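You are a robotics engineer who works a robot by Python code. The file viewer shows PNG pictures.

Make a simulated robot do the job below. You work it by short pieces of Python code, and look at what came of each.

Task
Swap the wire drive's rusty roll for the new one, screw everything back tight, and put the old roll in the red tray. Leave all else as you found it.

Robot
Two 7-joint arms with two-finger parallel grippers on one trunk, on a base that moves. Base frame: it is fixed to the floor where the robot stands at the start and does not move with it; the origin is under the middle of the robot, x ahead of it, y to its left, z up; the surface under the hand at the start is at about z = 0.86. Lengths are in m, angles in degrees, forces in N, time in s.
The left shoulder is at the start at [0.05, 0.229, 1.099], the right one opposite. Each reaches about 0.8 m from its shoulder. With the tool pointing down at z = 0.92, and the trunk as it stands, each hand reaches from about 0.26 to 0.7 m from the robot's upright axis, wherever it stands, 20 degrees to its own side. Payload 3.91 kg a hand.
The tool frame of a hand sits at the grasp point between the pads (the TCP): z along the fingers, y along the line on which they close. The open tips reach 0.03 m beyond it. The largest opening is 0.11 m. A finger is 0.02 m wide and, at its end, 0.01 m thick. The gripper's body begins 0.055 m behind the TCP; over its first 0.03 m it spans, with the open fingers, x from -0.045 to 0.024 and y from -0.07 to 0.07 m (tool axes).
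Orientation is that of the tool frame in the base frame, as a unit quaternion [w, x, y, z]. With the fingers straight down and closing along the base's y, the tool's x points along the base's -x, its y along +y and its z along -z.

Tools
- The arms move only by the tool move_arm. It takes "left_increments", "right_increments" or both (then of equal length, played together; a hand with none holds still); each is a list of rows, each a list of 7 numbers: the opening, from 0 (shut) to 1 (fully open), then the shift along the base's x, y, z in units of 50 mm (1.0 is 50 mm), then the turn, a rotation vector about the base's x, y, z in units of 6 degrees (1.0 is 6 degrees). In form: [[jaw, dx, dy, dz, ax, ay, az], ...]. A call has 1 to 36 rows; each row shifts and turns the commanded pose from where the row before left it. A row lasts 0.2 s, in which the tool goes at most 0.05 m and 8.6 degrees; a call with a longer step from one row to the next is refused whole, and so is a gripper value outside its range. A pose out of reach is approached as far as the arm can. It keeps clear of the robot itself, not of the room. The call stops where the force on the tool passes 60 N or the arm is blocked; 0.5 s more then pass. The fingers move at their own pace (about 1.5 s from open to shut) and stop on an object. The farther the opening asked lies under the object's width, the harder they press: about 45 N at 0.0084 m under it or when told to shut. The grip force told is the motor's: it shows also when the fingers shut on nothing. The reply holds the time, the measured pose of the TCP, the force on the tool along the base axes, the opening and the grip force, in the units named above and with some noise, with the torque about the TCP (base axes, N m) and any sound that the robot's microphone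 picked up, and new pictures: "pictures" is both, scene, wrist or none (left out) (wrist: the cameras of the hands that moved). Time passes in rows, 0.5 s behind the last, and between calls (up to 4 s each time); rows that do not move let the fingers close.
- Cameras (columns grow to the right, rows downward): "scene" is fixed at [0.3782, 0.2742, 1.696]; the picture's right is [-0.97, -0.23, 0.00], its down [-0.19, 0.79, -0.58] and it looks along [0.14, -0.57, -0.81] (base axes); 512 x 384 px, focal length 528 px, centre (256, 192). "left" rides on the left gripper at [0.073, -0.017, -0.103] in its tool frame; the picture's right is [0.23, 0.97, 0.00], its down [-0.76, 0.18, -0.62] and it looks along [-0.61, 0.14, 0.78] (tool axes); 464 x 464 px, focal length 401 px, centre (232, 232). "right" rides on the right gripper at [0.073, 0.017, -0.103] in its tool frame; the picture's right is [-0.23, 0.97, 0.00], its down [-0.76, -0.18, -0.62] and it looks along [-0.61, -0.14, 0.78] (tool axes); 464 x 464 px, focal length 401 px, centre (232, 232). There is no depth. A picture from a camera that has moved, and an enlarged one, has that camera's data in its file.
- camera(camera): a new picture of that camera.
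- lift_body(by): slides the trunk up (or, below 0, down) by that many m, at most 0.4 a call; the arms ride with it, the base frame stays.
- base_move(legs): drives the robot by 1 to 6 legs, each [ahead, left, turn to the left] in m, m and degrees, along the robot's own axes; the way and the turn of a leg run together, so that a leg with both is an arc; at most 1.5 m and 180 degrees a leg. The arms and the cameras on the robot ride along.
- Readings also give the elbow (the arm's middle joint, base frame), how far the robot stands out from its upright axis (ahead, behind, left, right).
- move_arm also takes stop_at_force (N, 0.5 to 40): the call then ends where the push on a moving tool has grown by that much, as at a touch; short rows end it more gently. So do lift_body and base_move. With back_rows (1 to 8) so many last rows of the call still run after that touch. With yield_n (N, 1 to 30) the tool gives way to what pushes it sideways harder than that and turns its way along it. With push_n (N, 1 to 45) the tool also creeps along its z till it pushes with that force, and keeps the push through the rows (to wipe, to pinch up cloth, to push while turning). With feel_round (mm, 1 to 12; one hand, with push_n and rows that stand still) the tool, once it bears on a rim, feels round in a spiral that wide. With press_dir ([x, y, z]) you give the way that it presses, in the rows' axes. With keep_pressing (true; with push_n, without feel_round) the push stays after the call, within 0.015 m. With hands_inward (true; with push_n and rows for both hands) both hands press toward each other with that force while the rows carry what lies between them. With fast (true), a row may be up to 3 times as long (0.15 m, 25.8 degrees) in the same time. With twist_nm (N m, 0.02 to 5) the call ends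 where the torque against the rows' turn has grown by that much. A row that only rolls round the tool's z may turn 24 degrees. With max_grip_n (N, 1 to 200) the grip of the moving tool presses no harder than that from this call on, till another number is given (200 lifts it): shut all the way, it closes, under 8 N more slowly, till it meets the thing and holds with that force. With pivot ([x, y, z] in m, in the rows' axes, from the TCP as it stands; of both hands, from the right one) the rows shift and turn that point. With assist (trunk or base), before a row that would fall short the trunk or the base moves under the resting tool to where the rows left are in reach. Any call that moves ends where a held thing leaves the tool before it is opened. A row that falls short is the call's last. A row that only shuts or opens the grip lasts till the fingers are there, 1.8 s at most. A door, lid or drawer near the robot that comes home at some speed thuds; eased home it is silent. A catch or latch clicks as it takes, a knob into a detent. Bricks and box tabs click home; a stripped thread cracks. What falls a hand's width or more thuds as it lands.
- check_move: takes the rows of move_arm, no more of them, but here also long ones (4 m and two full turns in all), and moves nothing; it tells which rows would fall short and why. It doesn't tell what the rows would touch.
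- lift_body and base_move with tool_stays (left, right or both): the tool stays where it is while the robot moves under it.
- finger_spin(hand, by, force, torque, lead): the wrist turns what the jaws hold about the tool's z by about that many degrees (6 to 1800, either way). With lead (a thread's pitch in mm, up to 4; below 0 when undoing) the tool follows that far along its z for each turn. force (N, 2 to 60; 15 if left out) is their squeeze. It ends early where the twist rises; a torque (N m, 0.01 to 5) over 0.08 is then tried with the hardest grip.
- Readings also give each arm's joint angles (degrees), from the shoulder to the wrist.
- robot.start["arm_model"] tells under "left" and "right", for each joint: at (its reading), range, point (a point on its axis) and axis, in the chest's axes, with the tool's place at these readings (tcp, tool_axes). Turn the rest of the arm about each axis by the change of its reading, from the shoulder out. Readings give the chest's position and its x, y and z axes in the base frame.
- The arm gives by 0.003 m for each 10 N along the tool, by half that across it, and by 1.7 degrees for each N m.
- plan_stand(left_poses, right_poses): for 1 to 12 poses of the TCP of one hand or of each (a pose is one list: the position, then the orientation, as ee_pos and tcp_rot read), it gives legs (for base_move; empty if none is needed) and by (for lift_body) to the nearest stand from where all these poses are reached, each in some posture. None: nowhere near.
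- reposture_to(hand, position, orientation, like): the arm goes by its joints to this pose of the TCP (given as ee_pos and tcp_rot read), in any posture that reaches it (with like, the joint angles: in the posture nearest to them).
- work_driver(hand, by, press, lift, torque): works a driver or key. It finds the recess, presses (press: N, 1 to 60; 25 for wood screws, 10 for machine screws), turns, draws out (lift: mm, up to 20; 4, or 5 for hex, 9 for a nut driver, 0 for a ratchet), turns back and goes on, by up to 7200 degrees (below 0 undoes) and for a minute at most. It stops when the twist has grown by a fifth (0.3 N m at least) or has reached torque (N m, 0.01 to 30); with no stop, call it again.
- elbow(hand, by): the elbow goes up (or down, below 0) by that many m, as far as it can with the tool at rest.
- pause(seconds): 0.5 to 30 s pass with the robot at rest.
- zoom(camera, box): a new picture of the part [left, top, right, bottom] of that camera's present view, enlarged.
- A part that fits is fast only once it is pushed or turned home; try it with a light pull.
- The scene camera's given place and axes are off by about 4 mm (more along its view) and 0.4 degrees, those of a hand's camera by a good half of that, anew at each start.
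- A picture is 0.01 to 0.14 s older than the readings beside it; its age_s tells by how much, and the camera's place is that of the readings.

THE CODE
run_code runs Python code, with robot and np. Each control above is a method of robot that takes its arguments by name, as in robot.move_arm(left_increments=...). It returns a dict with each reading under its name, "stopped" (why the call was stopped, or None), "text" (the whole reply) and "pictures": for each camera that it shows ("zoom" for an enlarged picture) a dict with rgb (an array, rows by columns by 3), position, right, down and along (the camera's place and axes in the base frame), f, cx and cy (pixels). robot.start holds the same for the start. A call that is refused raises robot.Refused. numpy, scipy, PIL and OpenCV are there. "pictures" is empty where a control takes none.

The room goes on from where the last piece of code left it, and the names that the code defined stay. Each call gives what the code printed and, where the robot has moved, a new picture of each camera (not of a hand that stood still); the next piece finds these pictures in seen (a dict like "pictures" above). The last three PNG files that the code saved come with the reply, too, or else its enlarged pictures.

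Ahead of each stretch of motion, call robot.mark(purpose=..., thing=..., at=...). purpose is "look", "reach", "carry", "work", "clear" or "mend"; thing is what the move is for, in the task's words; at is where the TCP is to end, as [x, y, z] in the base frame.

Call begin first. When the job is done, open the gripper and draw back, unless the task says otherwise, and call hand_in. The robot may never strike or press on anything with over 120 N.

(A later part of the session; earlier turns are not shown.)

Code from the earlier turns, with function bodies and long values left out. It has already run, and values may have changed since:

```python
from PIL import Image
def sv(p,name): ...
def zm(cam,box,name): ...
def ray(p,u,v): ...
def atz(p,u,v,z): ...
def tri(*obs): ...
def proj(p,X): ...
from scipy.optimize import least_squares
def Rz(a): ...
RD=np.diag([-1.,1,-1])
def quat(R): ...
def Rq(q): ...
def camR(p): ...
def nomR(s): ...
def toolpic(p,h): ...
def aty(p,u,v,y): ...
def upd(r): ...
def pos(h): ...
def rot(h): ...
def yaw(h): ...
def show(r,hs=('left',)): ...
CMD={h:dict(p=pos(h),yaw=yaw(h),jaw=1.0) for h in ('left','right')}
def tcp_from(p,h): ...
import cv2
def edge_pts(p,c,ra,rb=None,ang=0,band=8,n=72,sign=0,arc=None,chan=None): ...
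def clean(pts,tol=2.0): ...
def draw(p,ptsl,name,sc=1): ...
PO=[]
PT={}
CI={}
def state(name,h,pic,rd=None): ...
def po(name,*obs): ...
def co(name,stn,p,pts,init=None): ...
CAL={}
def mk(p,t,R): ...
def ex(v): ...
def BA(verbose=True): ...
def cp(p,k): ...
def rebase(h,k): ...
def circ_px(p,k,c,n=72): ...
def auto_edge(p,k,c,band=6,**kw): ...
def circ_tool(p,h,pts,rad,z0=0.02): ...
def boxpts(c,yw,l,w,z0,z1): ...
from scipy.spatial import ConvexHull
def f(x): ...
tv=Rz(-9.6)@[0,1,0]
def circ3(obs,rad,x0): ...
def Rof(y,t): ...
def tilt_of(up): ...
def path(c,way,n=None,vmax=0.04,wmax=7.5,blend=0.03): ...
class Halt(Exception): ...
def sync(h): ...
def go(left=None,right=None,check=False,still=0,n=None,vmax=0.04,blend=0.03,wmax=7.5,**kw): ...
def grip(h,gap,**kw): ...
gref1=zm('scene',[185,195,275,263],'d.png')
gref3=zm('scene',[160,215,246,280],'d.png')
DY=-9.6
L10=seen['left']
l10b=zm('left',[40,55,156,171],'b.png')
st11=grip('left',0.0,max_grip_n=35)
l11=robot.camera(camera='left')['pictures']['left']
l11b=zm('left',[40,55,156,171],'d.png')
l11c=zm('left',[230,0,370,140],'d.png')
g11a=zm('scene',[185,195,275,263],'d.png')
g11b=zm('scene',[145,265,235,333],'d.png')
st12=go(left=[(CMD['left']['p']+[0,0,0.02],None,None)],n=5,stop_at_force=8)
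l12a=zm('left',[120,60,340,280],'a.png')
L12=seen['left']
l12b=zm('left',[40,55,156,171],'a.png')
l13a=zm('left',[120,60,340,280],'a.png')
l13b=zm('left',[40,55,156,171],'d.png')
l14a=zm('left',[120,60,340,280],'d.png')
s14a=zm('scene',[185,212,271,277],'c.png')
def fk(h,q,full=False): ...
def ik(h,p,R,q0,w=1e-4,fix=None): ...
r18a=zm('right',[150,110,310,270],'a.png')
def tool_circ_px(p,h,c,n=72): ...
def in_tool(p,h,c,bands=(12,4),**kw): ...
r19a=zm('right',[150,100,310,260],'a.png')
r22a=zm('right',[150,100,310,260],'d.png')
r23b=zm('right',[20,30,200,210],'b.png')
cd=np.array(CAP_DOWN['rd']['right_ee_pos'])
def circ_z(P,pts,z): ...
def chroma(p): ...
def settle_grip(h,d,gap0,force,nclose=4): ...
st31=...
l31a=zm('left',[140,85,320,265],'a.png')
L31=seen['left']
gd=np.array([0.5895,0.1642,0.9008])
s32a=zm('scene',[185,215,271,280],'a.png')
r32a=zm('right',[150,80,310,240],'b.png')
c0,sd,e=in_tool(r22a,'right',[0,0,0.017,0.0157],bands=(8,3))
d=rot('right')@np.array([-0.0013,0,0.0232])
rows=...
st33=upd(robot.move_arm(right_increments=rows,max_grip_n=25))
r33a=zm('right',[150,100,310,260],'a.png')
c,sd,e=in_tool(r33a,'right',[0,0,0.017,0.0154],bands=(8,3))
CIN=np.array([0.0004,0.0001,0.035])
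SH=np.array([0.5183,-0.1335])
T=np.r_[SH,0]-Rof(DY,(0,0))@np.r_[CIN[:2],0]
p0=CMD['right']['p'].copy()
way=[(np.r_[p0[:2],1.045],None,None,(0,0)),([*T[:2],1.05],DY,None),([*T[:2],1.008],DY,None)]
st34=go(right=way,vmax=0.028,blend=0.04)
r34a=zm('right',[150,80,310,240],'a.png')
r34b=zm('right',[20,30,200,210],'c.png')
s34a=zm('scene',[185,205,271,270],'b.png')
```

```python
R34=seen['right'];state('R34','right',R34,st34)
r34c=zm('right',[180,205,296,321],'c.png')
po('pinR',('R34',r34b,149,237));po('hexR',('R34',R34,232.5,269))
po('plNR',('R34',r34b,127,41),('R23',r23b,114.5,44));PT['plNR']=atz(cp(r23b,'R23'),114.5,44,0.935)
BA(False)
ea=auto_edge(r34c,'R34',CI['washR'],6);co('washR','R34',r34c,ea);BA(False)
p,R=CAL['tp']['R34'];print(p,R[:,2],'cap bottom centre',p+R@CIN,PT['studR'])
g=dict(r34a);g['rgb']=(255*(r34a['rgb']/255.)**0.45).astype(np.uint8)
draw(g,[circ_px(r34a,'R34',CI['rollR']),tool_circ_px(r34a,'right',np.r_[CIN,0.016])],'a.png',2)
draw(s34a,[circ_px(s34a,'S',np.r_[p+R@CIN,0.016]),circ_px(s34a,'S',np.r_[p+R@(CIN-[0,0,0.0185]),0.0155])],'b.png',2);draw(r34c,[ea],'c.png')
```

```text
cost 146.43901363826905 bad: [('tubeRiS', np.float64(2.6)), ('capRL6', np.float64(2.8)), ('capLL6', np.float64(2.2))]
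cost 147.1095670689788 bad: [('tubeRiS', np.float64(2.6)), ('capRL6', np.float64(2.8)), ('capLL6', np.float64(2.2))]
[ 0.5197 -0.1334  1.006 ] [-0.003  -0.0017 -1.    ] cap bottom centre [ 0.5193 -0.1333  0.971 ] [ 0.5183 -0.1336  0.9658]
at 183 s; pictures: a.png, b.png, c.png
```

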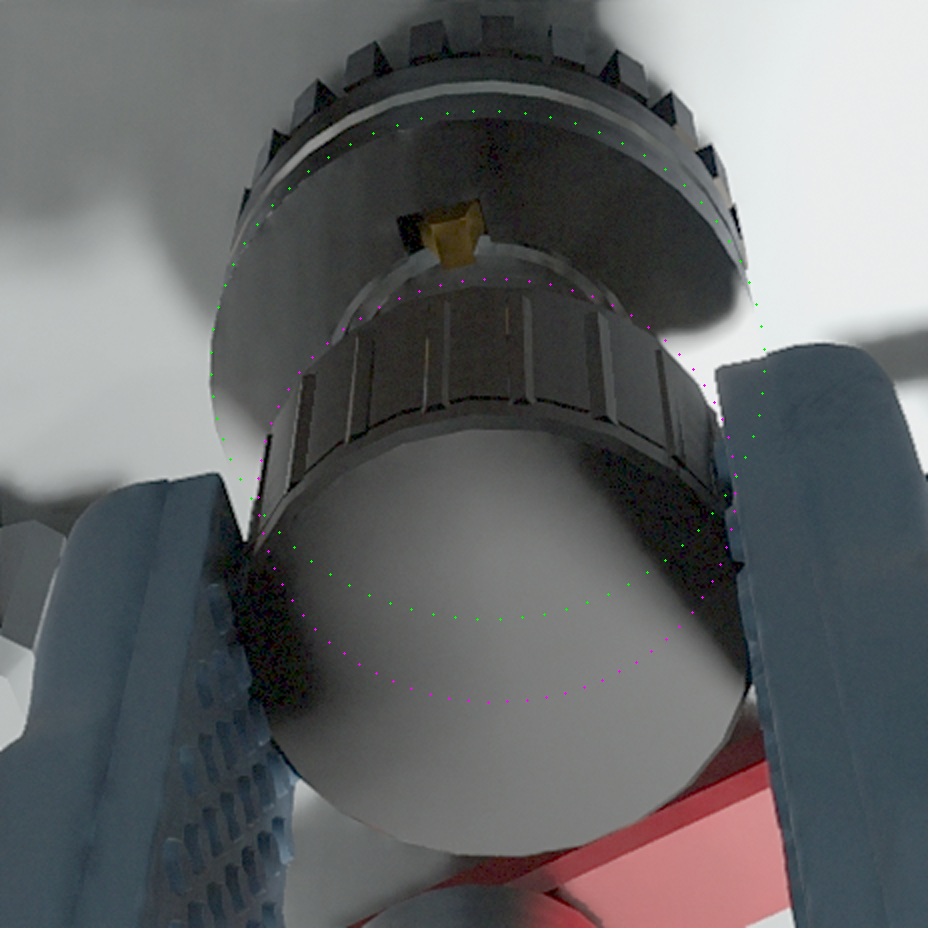

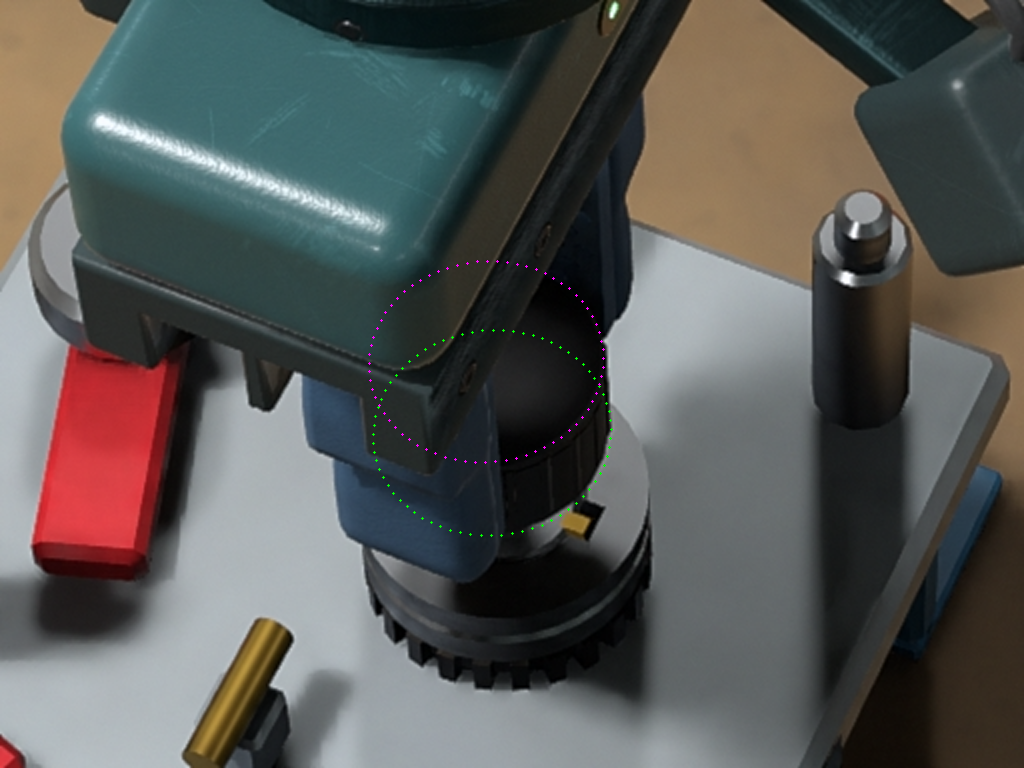

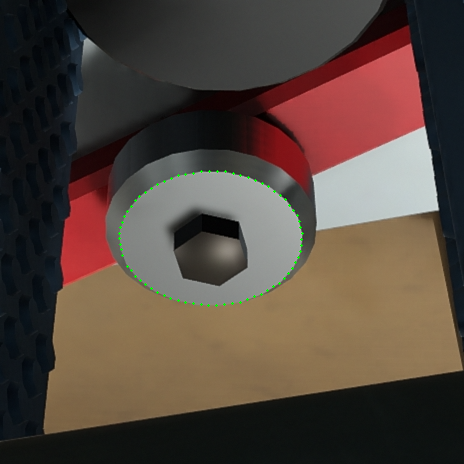

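```python
rebase('right','R34');p0=CMD['right']['p'].copy();dd=np.array([-0.0008,-0.0002,0])
st35=go(right=[(p0+dd+[0,0,-0.003],None,None),(np.r_[(p0+dd)[:2],0.988],None,None)],n=10,stop_at_force=4,blend=0.001)
r35a=zm('right',[150,80,310,240],'a.png');Image.fromarray((255*(r35a['rgb']/255.)**0.45).astype(np.uint8)).save('a.png')
s35a=zm('scene',[185,205,271,270],'b.png');print(tcp_from(r35a,'right')[0],tcp_from(r34a,'right')[0])
```

```text
cmd offset [ 0.0011  0.0003 -0.002 ]
t 185.7 stopped: stopped in row 9 (right hand): the force on the tool changed by as much as was asked; the commanded pose now lies on the row's line, as far along as the tool got
right [0.5167, -0.1319, 0.9937] yaw -9.8 z [-0.002   0.0002 -1.    ] F [-0.6, 1.0, -0.1] T [0.01, -0.01, 0.02] gap 0.0305 grip 21.8 J [100.7, 10.4, -86.5, 97.8, -78.7, 94.1, -109.5]
   | right joints allow a turn about the tool's z of: [320.0, -60.0]
   | stopped in row 9 (right hand): the force on the tool changed by as much as was asked; the commanded pose now lies on the row's line, as far along as the tool got
[ 0.5181 -0.1323  0.9938] [ 0.5205 -0.1335  1.0067]
at 186 s; pictures: scene, right, a.png, b.png
```

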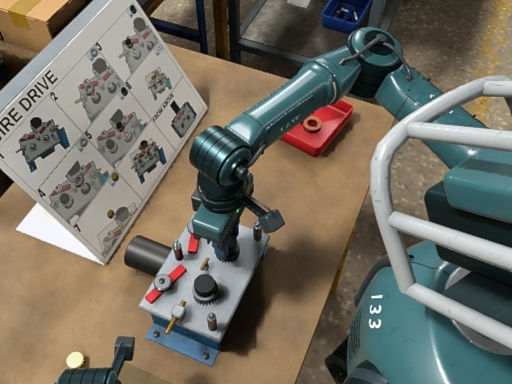

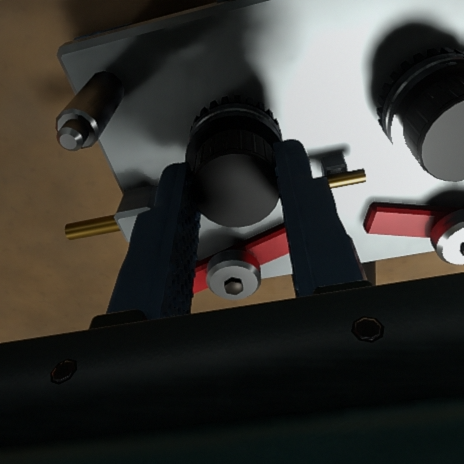

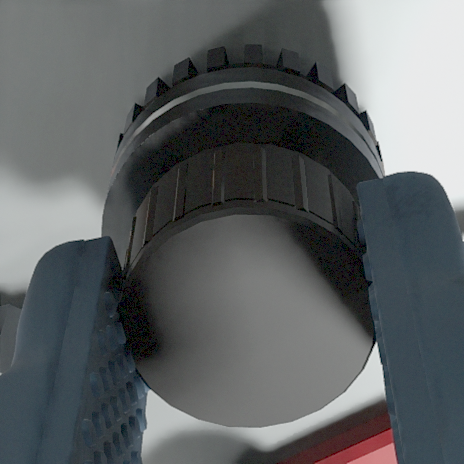

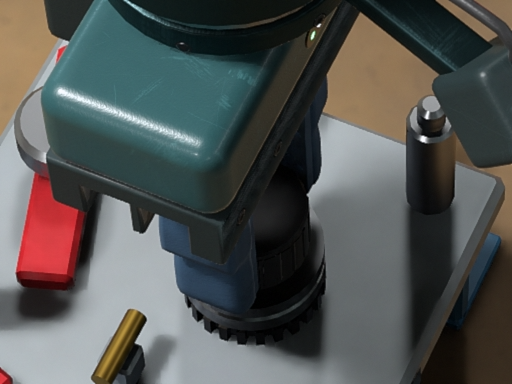

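```python
R35=seen['right'];state('R35','right',R35,st35)
r35b=zm('right',[20,30,200,210],'a.png');r35c=zm('right',[180,205,296,321],'c.png')
po('pinR',('R35',R35,67.5,141.5));po('hexR',('R35',R35,233.5,288))
BA(False)
ea=auto_edge(r35c,'R35',CI['washR'],6);co('washR','R35',r35c,ea);BA(False)
p,R=CAL['tp']['R35'];print(p,R[:,2],'cap bottom centre',p+R@CIN,PT['studR'])
g=dict(r35a);g['rgb']=(255*(r35a['rgb']/255.)**0.45).astype(np.uint8)
draw(g,[circ_px(r35a,'R35',CI['rollR']),tool_circ_px(r35a,'right',np.r_[CIN,0.016])],'b.png',2)
draw(r35b,[proj(cp(r35b,'R35'),PT['pinR']),proj(cp(r35b,'R35'),PT['plNR'])],'a.png')
```

```text
cost 151.0345435484205 bad: [('tubeRiS', np.float64(2.6)), ('capRL6', np.float64(2.8)), ('capLL6', np.float64(2.2))]
cost 154.10635085961536 bad: [('tubeRiS', np.float64(2.6)), ('capRL6', np.float64(2.8)), ('capLL6', np.float64(2.2))]
[ 0.5182 -0.1333  0.9939] [-0.0025 -0.0013 -1.    ] cap bottom centre [ 0.5177 -0.1332  0.9589] [ 0.5183 -0.1335  0.9657]
at 186 s; pictures: c.png, b.png, a.png
```

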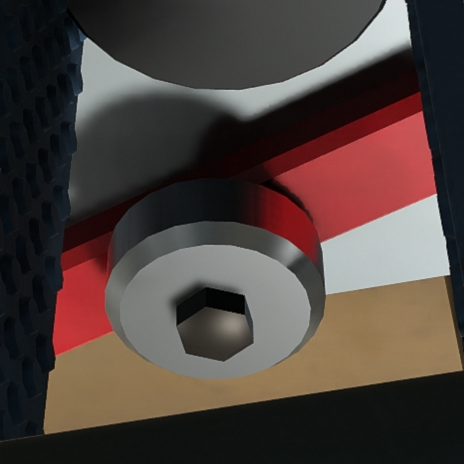

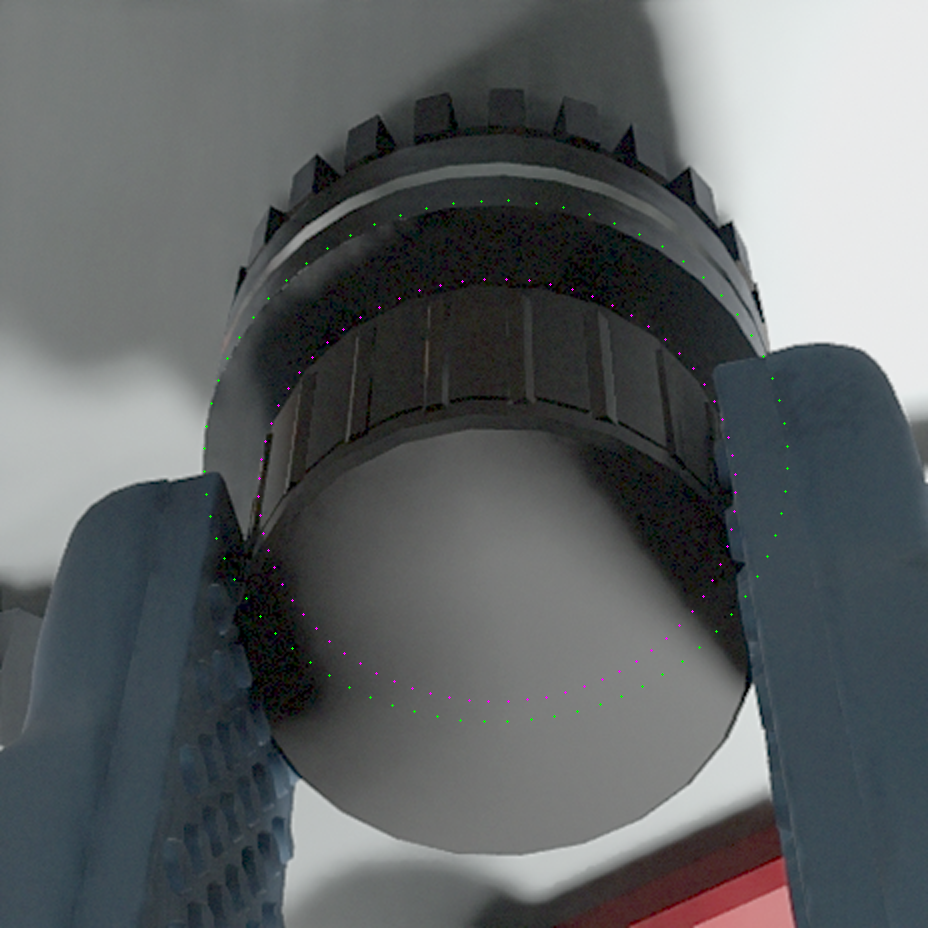

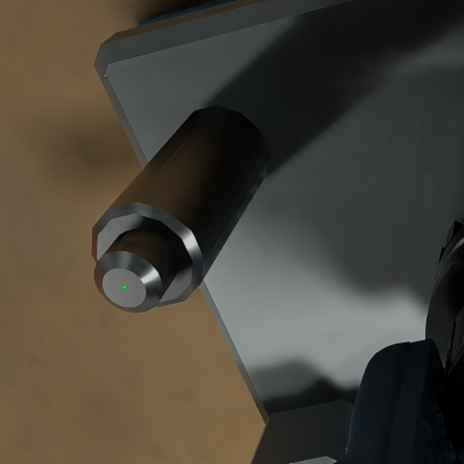

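```python
robot.mark(purpose='work',thing="black cap on the new roll: screw tight",at=[SH[0],SH[1],0.99])
st36=upd(robot.finger_spin(hand='right',by=1620,force=25,torque=0.6,lead=1.25)); show(st36,('right',))
r36a=zm('right',[150,80,310,240],'a.png');Image.fromarray((255*(r36a['rgb']/255.)**0.6).astype(np.uint8)).save('a.png')
s36a=zm('scene',[185,205,271,270],'b.png')
```

```text
t 235.9 stopped: the twist at the wrist rose to the torque asked for
right [0.5185, -0.1328, 0.9914] yaw -92.3 z [ 0.0012 -0.0099 -1.    ] F [-0.5, 0.0, -0.7] T [0.0, -0.01, 0.0] gap 0.0463 grip 0.1 J [105.1, 10.3, -91.6, 98.0, -75.4, 89.6, -27.8]
   | left_mean force: [-0.15, -0.03, -0.36]
   | right_mean force: [0.01, 0.16, -0.17]
   | fingers rolled: 1100.0
   | strokes: 9
   | stopped: the twist at the wrist rose to the torque asked for
at 236 s; pictures: scene, right, a.png, b.png
```

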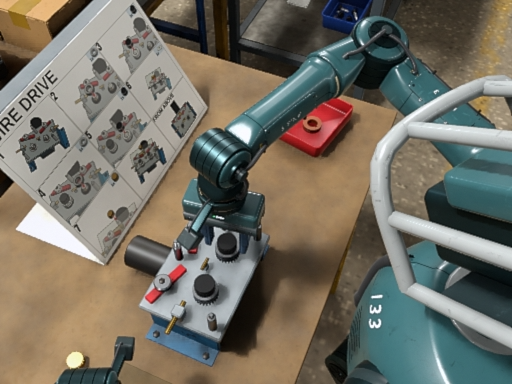

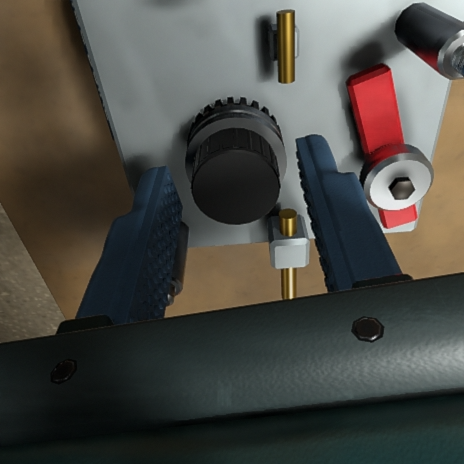

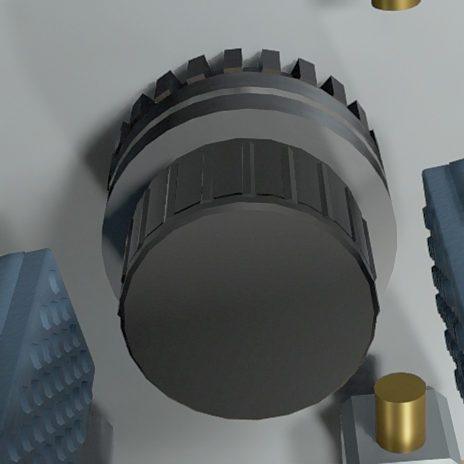

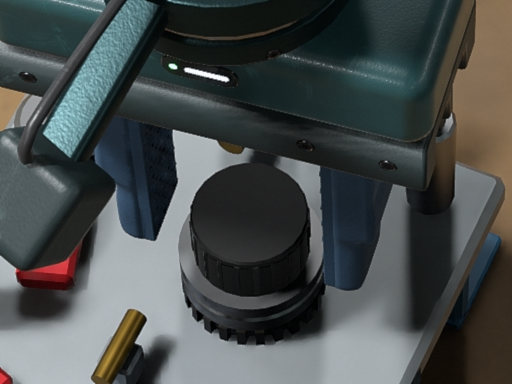

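```python
s36b=zm('scene',[185,212,271,277],'d.png')
A=[]
for p_ in (s14a,s36b):
    e=auto_edge(p_,'S',CI['capR'],4);print(cv2.fitEllipse(e.astype(np.float32)))
    A.append(cv2.resize((255*(p_['rgb'][105:315,160:345]/255.)**0.7).astype(np.uint8),None,fx=3,fy=3,interpolation=cv2.INTER_CUBIC))
Image.fromarray(np.hstack(A)).save('a.png')
Image.fromarray(np.hstack([(255*(r18a['rgb'][:377]/255.)**0.6).astype(np.uint8),(255*(r36a['rgb'][87:]/255.)**0.6).astype(np.uint8)])).save('b.png')
```

```text
((248.20558166503906, 171.71115112304688), (99.56889343261719, 118.16146850585938), 79.01741027832031)
((248.3288116455078, 171.91114807128906), (99.79584503173828, 118.30606079101562), 78.42683410644531)
at 236 s; pictures: d.png, a.png, b.png
```

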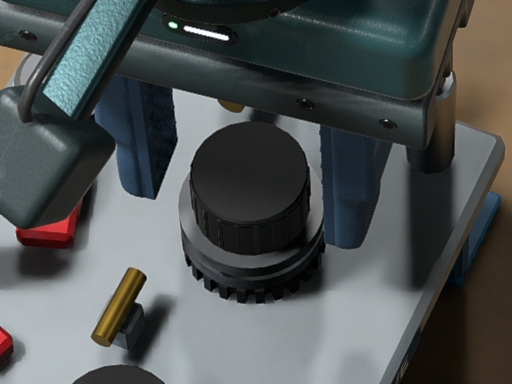

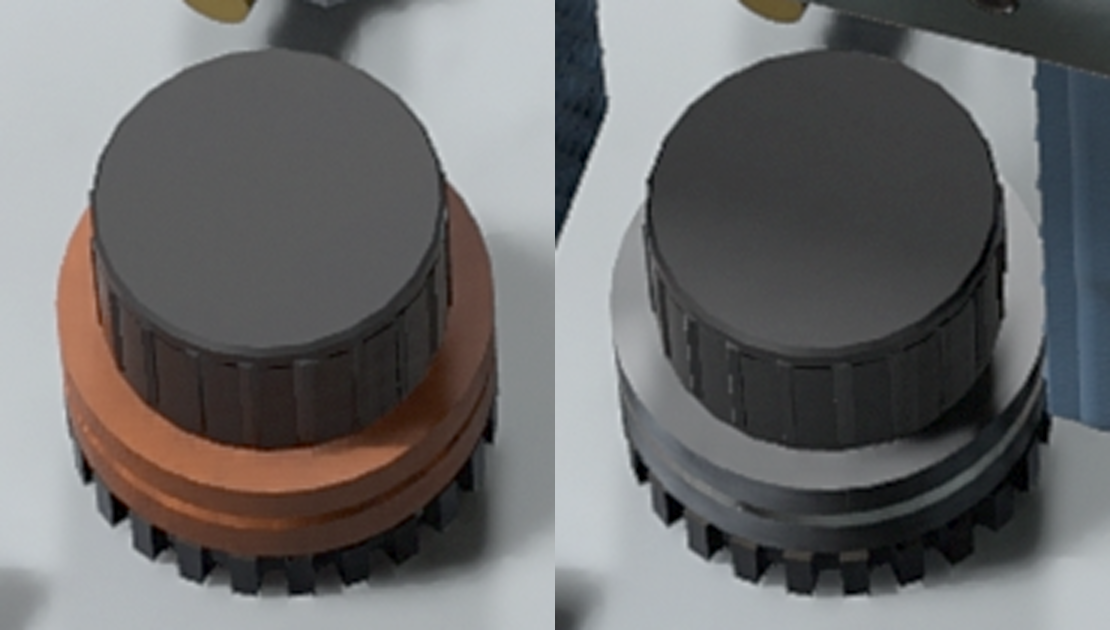

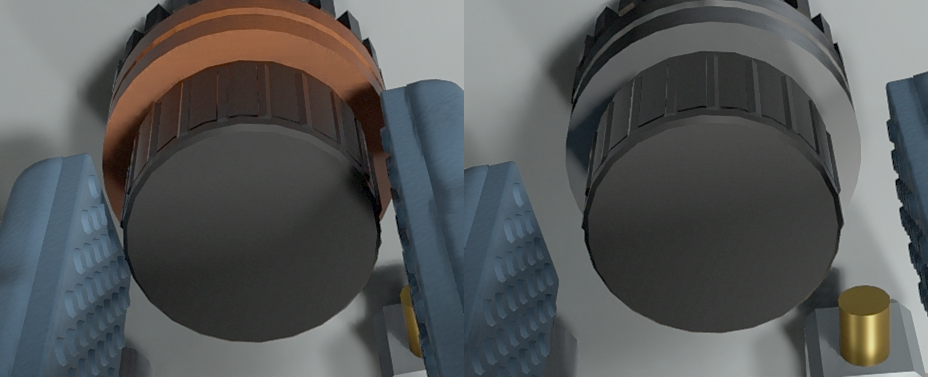

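```python
CMD['right'].update(yaw=-92.3,jaw=0.0463/0.11);sync('right');p0=CMD['right']['p'].copy()
way=[(np.r_[p0[:2],1.06],None,0.047),([0.40,-0.37,1.08],-85,0.06,(0,0))]
assert go(right=way,check=True,vmax=0.035)
robot.mark(purpose='clear',thing="black cap on the new roll",at=[0.40,-0.37,1.08])
st37=go(right=way,vmax=0.035);show(st37,('left',))
l37a=zm('left',[120,60,340,280],'a.png');l37b=zm('left',[40,55,156,171],'b.png')
from scipy.ndimage import label as cclabel
def yellow_outline(p):
    hsv=cv2.cvtColor(p['rgb'],cv2.COLOR_RGB2HSV);m=(hsv[...,1]>200)&(hsv[...,0]>12)&(hsv[...,0]<30)&(hsv[...,2]>35)
    m=cv2.morphologyEx(m.astype(np.uint8),cv2.MORPH_OPEN,np.ones((5,5)));cs,_=cv2.findContours(m,cv2.RETR_EXTERNAL,cv2.CHAIN_APPROX_NONE)
    return max(cs,key=cv2.contourArea)[::6,0]+0.5
def handle_in_tool(p):
    pts=yellow_outline(p);P=mk(p,*CAL['mt']['left'])
    def f_(x):
        B=np.array([x[:3]+Rz(x[3])@[a*0.0216,b*0.0066,z] for a in (-1,1) for b in (-1,1) for z in (-0.0105,0.0105)])
        Hh=ConvexHull(proj(P,B)).equations;return (pts@Hh[:,:2].T+Hh[:,2]).max(1)
    s=least_squares(f_,[0,0,0.025,0],x_scale=[1e-3]*3+[1],loss='soft_l1');return s.x,pts
a14,_=handle_in_tool(l14a);a37,pts=handle_in_tool(l37a);print(a14,a37,a37-a14)
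draw(l37a,[pts],'a.png')
Image.fromarray(np.hstack([l11b['rgb'],l13b['rgb']])).save('c.png')
```

```text
11 every row is in reach
t 238.5 stopped: None
right [0.4006, -0.3723, 1.0809] yaw -84.7 z [ 0.0012  0.0043 -1.    ] F [0.0, -0.3, -0.4] T [-0.02, 0.01, -0.01] gap 0.0593 grip 0.0 J [110.9, 55.1, -82.8, 111.3, -69.1, 107.6, -62.3]
   | right joints allow a turn about the tool's z of: [240.0, -110.0]
t 238.5 stopped: None
left [0.59, 0.1634, 0.9068] yaw 80.3 z [ 0.0013 -0.0015 -1.    ] F [-0.7, 0.3, -0.4] T [0.0, 0.0, 0.0] gap 0.0306 grip 0.1 J [90.4, 85.7, -91.5, 133.2, -90.6, 89.1, -24.8]
   | right joints allow a turn about the tool's z of: [240.0, -110.0]
[-0.0004  0.0004  0.0263 -0.4455] [-0.0016  0.0006  0.033  -0.8937] [-0.0011  0.0003  0.0067 -0.4482]
at 239 s; pictures: scene, right, b.png, a.png, c.png
```

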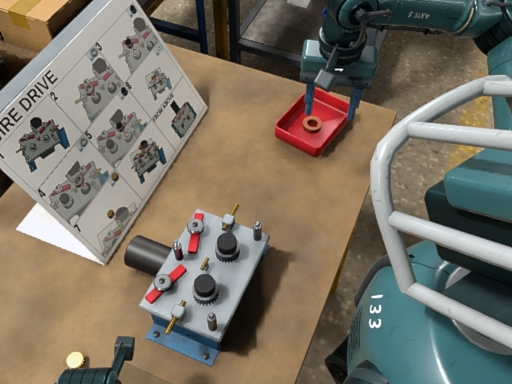

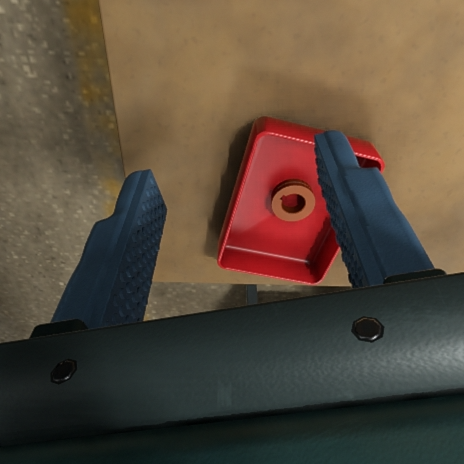

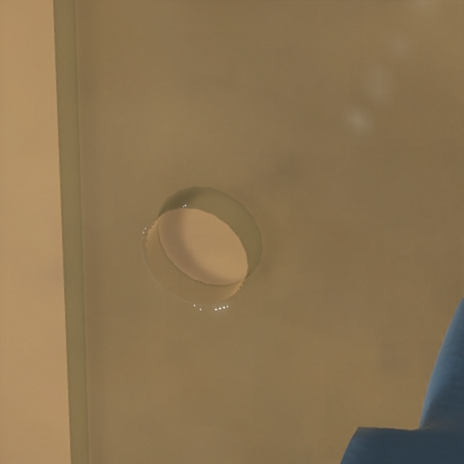

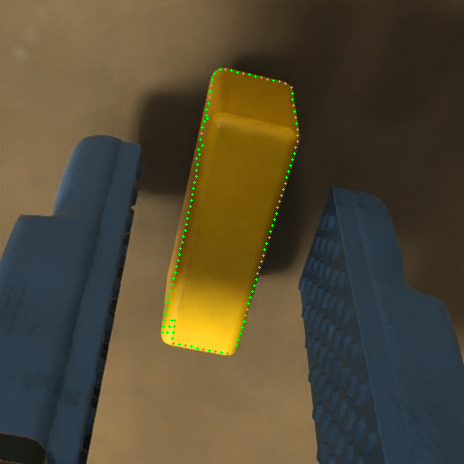

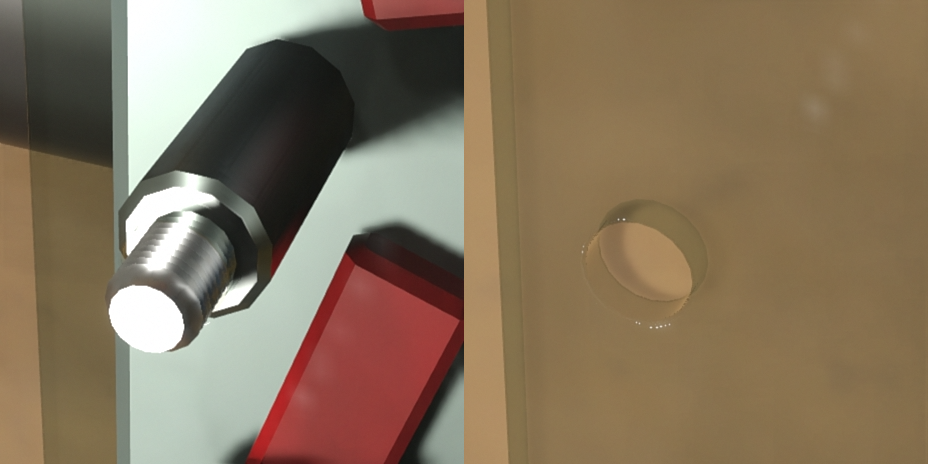

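```python
robot.mark(purpose='reach',thing="yellow handle of the clear guard",at=list(gd))
st38=settle_grip('left',rot('left')@np.array([-0.0007,0.0002,0.006]),0.02,35)
l38a=zm('left',[120,60,340,280],'a.png');l38b=zm('left',[40,55,156,171],'b.png')
def shift(a,b,box,m=30):
    x0,y0,x1,y1=box;ga=cv2.cvtColor(a['rgb'],cv2.COLOR_RGB2GRAY).astype(np.float32);gb=cv2.cvtColor(b['rgb'],cv2.COLOR_RGB2GRAY).astype(np.float32)
    hp=lambda g:g-cv2.GaussianBlur(g,(0,0),6)
    M=cv2.matchTemplate(hp(gb)[y0-m:y1+m,x0-m:x1+m],hp(ga)[y0:y1,x0:x1],cv2.TM_CCOEFF_NORMED);j,i=np.unravel_index(M.argmax(),M.shape);return i-m,j-m,round(float(M.max()),2)
print('hole',shift(l13b,l38b,(110,190,255,335)),'handle near',shift(l13a,l38a,(200,65,310,145),12),'far',shift(l13a,l38a,(195,340,248,380),8))
Image.fromarray(np.hstack([l13b['rgb'],l38b['rgb']])).save('b.png');Image.fromarray(np.hstack([l13a['rgb'],l38a['rgb']])).save('a.png')
```

```text
t 240.3 stopped: None
left [0.5892, 0.1644, 0.8998] yaw 80.3 z [ 0.0013 -0.0015 -1.    ] F [-0.6, 0.4, 0.1] T [-0.01, -0.01, 0.02] gap 0.0131 grip 33.4 J [89.5, 85.9, -92.1, 133.2, -91.7, 88.1, -25.0]
   | left_mean force: [0.03, 0.15, -0.12]
   | right_mean force: [-0.07, -0.11, 0.27]
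   | left joints allow a turn about the tool's z of: [140.0, -190.0]
hole (np.int64(0), np.int64(4), 0.84) handle near (np.int64(0), np.int64(1), 0.97) far (np.int64(0), np.int64(2), 0.98)
at 240 s; pictures: scene, left, b.png, a.png
```

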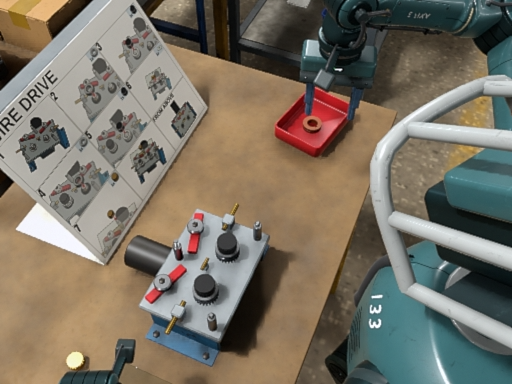

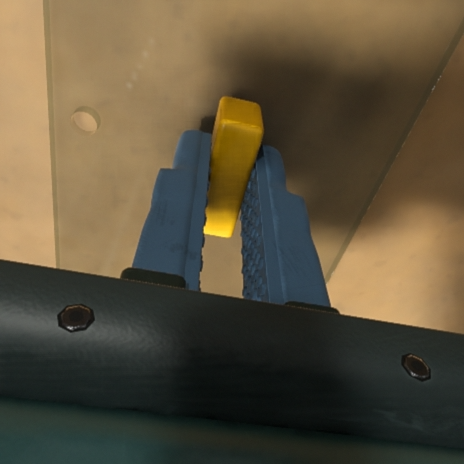

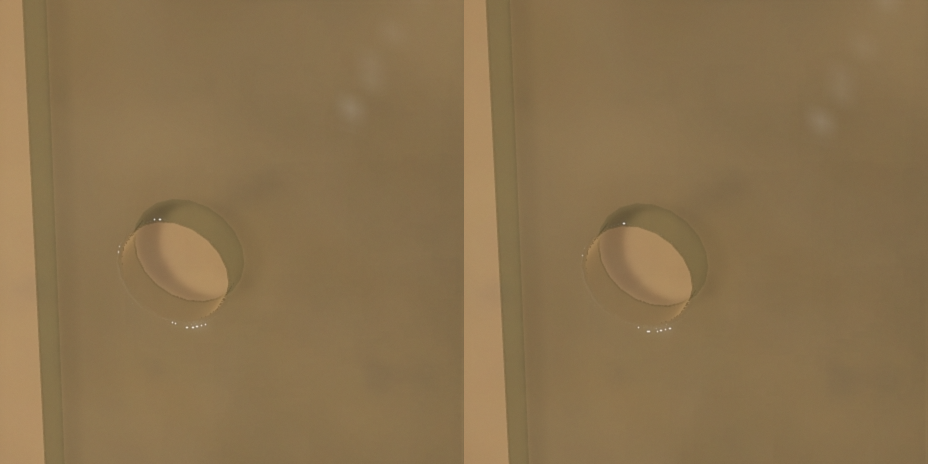

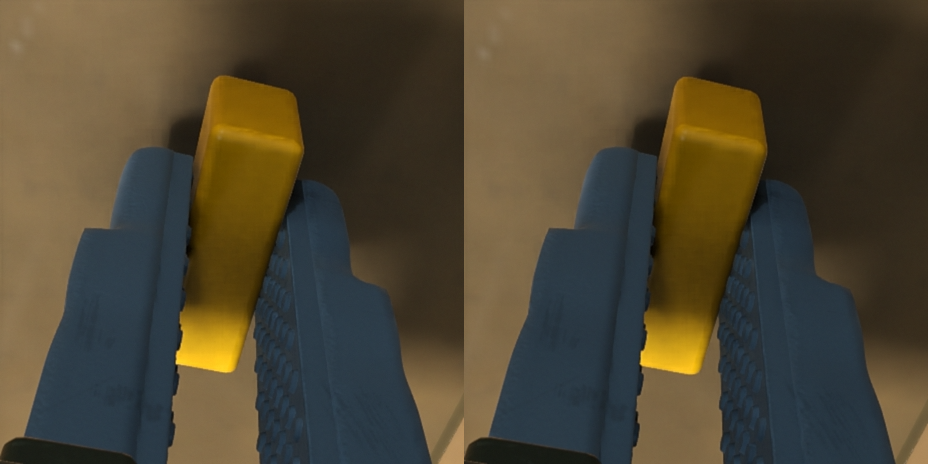

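```python
pS,RS=CAL['tp']['L10'];M=RS@RD.T;yS=np.degrees(np.arctan2(M[1,0],M[0,0]));print(pS,yS)
GS=pS-0.00035*tv
sync('left');p0=CMD['left']['p'].copy()
way=[(np.r_[p0[:2],1.055],None,None),([*GS[:2],1.058],yS,None),([*GS[:2],1.037],yS,None)]
assert go(left=way,check=True,vmax=0.028,blend=0.025)
robot.mark(purpose='carry',thing="clear guard, back onto its posts",at=list(GS))
st39=go(left=way,vmax=0.028,blend=0.025)
l39a=zm('left',[120,60,340,280],'a.png');l39b=zm('left',[40,55,156,171],'b.png');l39c=zm('left',[230,0,370,140],'c.png')
Image.fromarray(np.hstack([l12b['rgb'],l39b['rgb']])).save('b.png');Image.fromarray(np.hstack([l12a['rgb'],l39a['rgb']])).save('a.png')
```

```text
[ 0.5411 -0.0962  1.0162] 80.47108144894982
17 every row is in reach
t 244.2 stopped: None
left [0.5425, -0.0984, 1.0366] yaw 80.3 z [-0.0002 -0.0028 -1.    ] F [0.0, -0.4, -2.1] T [-0.02, 0.03, -0.01] gap 0.0131 grip 34.5 J [104.3, 29.3, -83.0, 107.7, -73.7, 99.2, 8.2]
   | left joints allow a turn about the tool's z of: [180.0, -170.0]
at 244 s; pictures: scene, left, c.png, b.png, a.png
```

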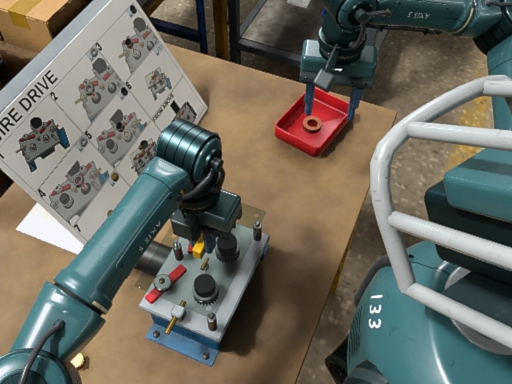

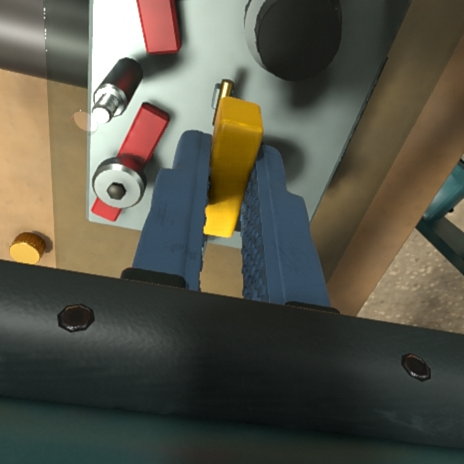

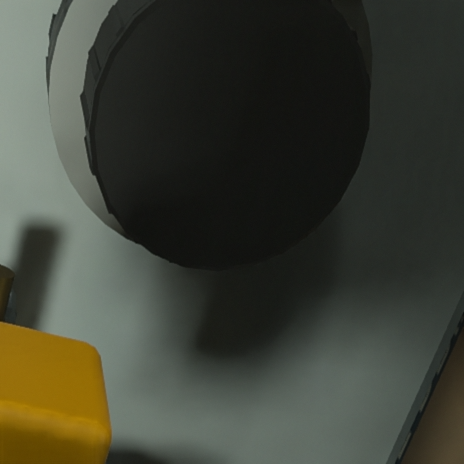

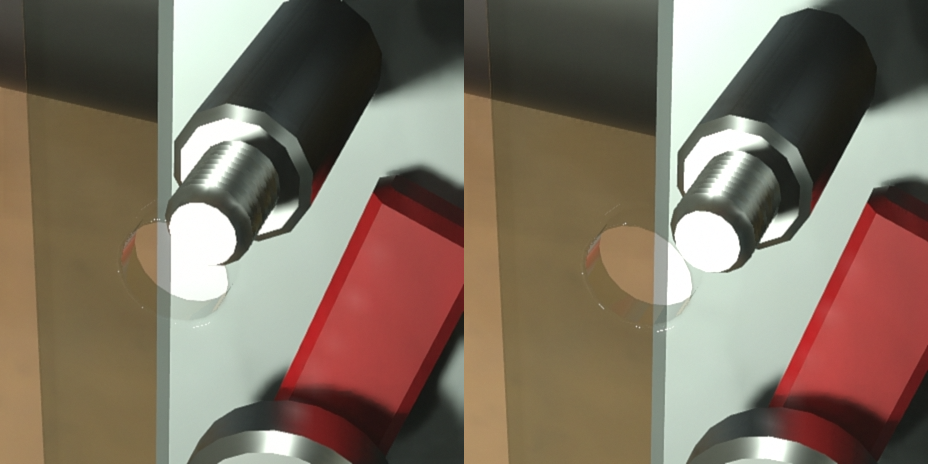

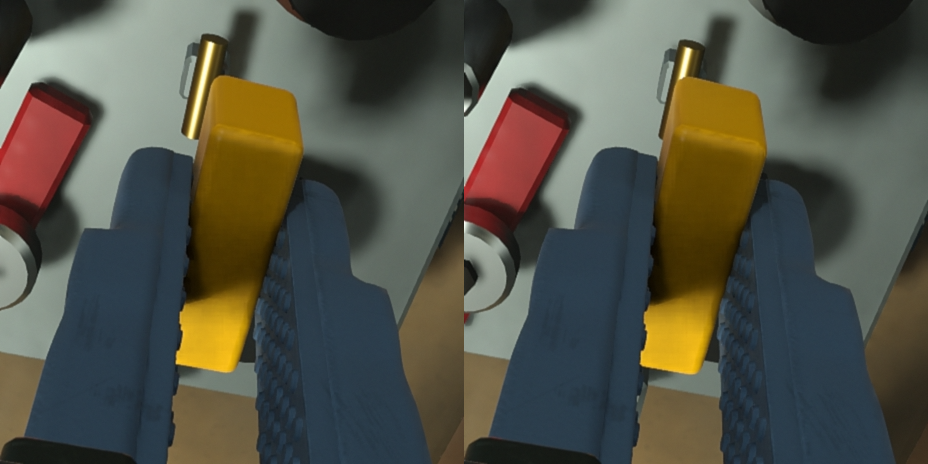

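```python
L39=seen['left']
state('L11','left',l11,st11);state('L12','left',L12,st12);state('L39','left',L39,st39)
PO[:]=[o for o in PO if not (o[0]=='stud' and o[1]=='L10')]
po('stud',('L10',l10b,144,315.5),('L11',l11b,146.5,318.5),('L12',l12b,203,233),('L39',l39b,243,241.5))
po('hexL',('L10',L10,99,211),('L12',L12,108.3,190.5),('L39',L39,116,191.5))
po('redL',('L10',l10b,351,233),('L11',l11b,353,236),('L12',l12b,380,178),('L39',l39b,411,187));PT['redL']=atz(cp(l10b,'L10'),351,233,0.936)
BA(False)
for k,p_ in (('L11',l11c),('L39',l39c)):
    e=auto_edge(p_,k,CI['capR'],8,sign=1);e=e[(e[:,1]>150)&(e[:,0]>130)];co('capR',k,p_,e)
for k,p_ in (('L12',L12),('L39',L39)):
    co('washL',k,p_,auto_edge(p_,k,CI['washL'],2,sign=-1)[::1])
BA(False)
for k in ('L10','L11','L12','L39'):
    p,R=CAL['tp'][k];M=R@RD.T;print(k,p,R[:,2],np.degrees(np.arctan2(M[1,0],M[0,0])),'guard centre',p+R@[0 if k!='L39' else -0.00035,0,0.038])
p,R=CAL['tp']['L39'];Pt=mk(l39b,*CAL['mt']['left'])
hole=atz(Pt,181.5,266,0.038);print('hole',hole,p+R@hole,'stud',PT['stud'],CI['nut'])
p1,R1_=CAL['tp']['L11'];print('hole seated',p1+R1_@atz(Pt,181.5,262,0.038))
```

```text
cost 163.54746917182254 bad: [('tubeRiS', np.float64(2.6)), ('capRL6', np.float64(2.7))]
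cost 170.83719808715287 bad: [('tubeRiS', np.float64(2.6)), ('capRL6', np.float64(2.7)), ('capLL6', np.float64(2.2))]
L10 [ 0.541  -0.0959  1.0163] [-0.0062  0.0056 -1.    ] 80.48771682206024 guard centre [ 0.5408 -0.0956  0.9783]
L11 [ 0.5413 -0.0959  1.0158] [-0.0047  0.0054 -1.    ] 80.51830938821662 guard centre [ 0.5411 -0.0957  0.9778]
L12 [ 0.5407 -0.0967  1.0352] [-0.0043  0.0045 -1.    ] 80.54789435322347 guard centre [ 0.5405 -0.0965  0.9972]
L39 [ 0.5435 -0.0976  1.0371] [-0.0011 -0.0021 -1.    ] 80.29821542474208 guard centre [ 0.5435 -0.0973  0.9991]
hole [ 0.0002 -0.0522  0.038 ] [ 0.5949 -0.1067  0.9991] stud [ 0.5919 -0.1054  0.9899] [ 0.592  -0.1054  0.9958  0.0125]
hole seated [ 0.5926 -0.1049  0.9776]
at 244 s; pictures: none, as the robot has not moved
```

```python
rebase('left','L39');p0=CMD['left']['p'].copy();dd=np.array([-0.0023,0.001,0])
st40=go(left=[(p0+dd+[0,0,-0.003],CMD['left']['yaw']+0.15,None),(np.r_[(p0+dd)[:2],1.0115],None,None)],n=13,stop_at_force=5,blend=0.001)
l40a=zm('left',[120,60,340,280],'a.png');l40b=zm('left',[40,55,156,171],'b.png')
Image.fromarray(np.hstack([l11b['rgb'],l40b['rgb']])).save('a.png')
g40a=zm('scene',[185,195,275,263],'b.png');g40b=zm('scene',[145,265,235,333],'c.png')
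Image.fromarray(np.hstack([g11a['rgb'],g40a['rgb']])).save('b.png');Image.fromarray(np.hstack([g11b['rgb'],g40b['rgb']])).save('c.png')
```

```text
cmd offset [ 0.0024 -0.001   0.0001]
t 247.3 stopped: stopped in row 13 (left hand): the force on the tool changed by as much as was asked; the commanded pose now lies on the row's line, as far along as the tool got
left [0.5412, -0.0955, 1.0154] yaw 80.3 z [ 0.0013 -0.0015 -1.    ] F [-0.1, 0.3, -0.1] T [0.02, -0.03, -0.01] gap 0.0131 grip 34.6 J [102.2, 29.9, -84.2, 109.9, -75.9, 97.3, 9.1]
   | left joints allow a turn about the tool's z of: [180.0, -200.0]
   | stopped in row 13 (left hand): the force on the tool changed by as much as was asked; the commanded pose now lies on the row's line, as far along as the tool got
at 247 s; pictures: scene, left, a.png, b.png, c.png
```

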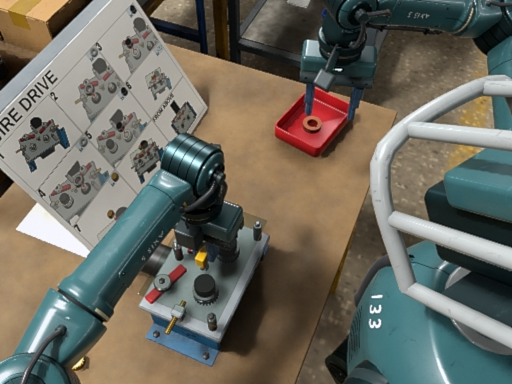

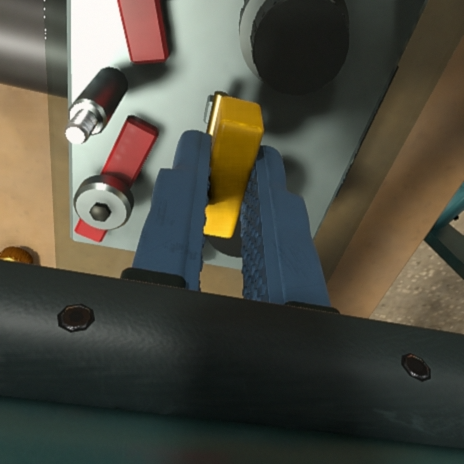

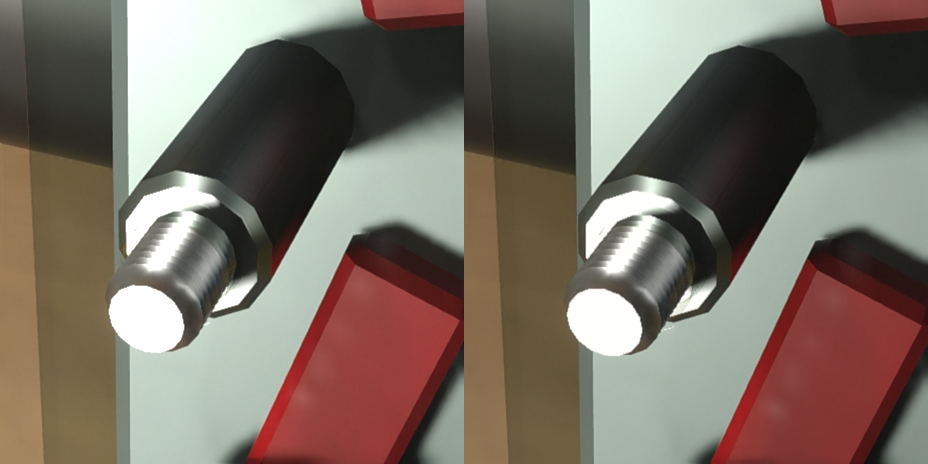

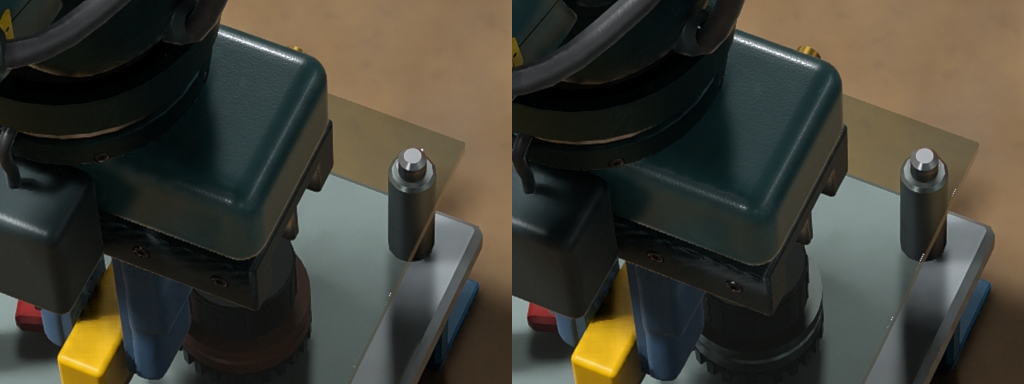

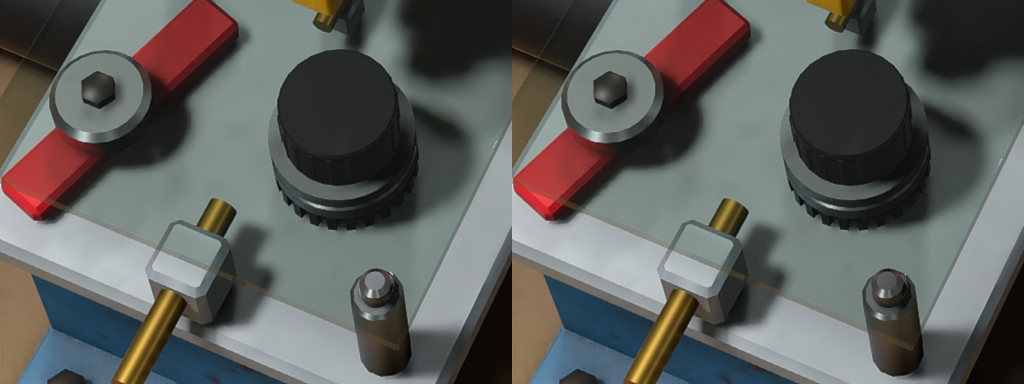

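```python
robot.mark(purpose='clear',thing="clear guard on its posts",at=list(pos('left')))
grip('left',0.028)
p0=CMD['left']['p'].copy();NT=np.array([0.7114,0.075])
way=[(np.r_[p0[:2],1.062],None,0.03,(0,0)),([0.69,0.05,1.035],115,0.04),([*NT,0.96],125,0.04),([*NT,0.899],125,0.04)]
assert go(left=way,check=True,vmax=0.033,blend=0.025)
robot.mark(purpose='reach',thing="brass thumb nut on the table",at=[NT[0],NT[1],0.892])
st41=go(left=way,vmax=0.033,blend=0.025)
l41a=zm('left',[150,100,300,250],'a.png')
g41a=zm('scene',[185,195,275,263],'b.png');g41c=zm('scene',[160,215,246,280],'c.png')
Image.fromarray(np.hstack([gref1['rgb'],g41a['rgb']])).save('b.png');Image.fromarray(np.hstack([gref3['rgb'],g41c['rgb']])).save('c.png')
```

```text
t 247.9 stopped: None
left [0.5412, -0.0955, 1.0153] yaw 80.3 z [ 0.0013 -0.0015 -1.    ] F [1.3, 0.6, 0.5] T [-0.04, 0.01, 0.02] gap 0.0283 grip 0.1 J [102.2, 29.9, -84.2, 109.9, -75.9, 97.3, 9.1]
   | left_mean force: [0.19, -0.1, -0.12]
   | right_mean force: [-0.25, 0.0, 0.37]
   | left joints allow a turn about the tool's z of: [180.0, -200.0]
14 every row is in reach
t 251.1 stopped: None
left [0.7103, 0.0744, 0.9003] yaw 125.0 z [-0.0009 -0.0018 -1.    ] F [-0.5, -0.5, 0.3] T [0.0, 0.0, -0.02] gap 0.0408 grip 0.0 J [89.9, 60.6, -91.9, 102.1, -90.4, 87.9, 13.9]
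   | left joints allow a turn about the tool's z of: [180.0, -150.0]
at 251 s; pictures: scene, left, a.png, b.png, c.png
```

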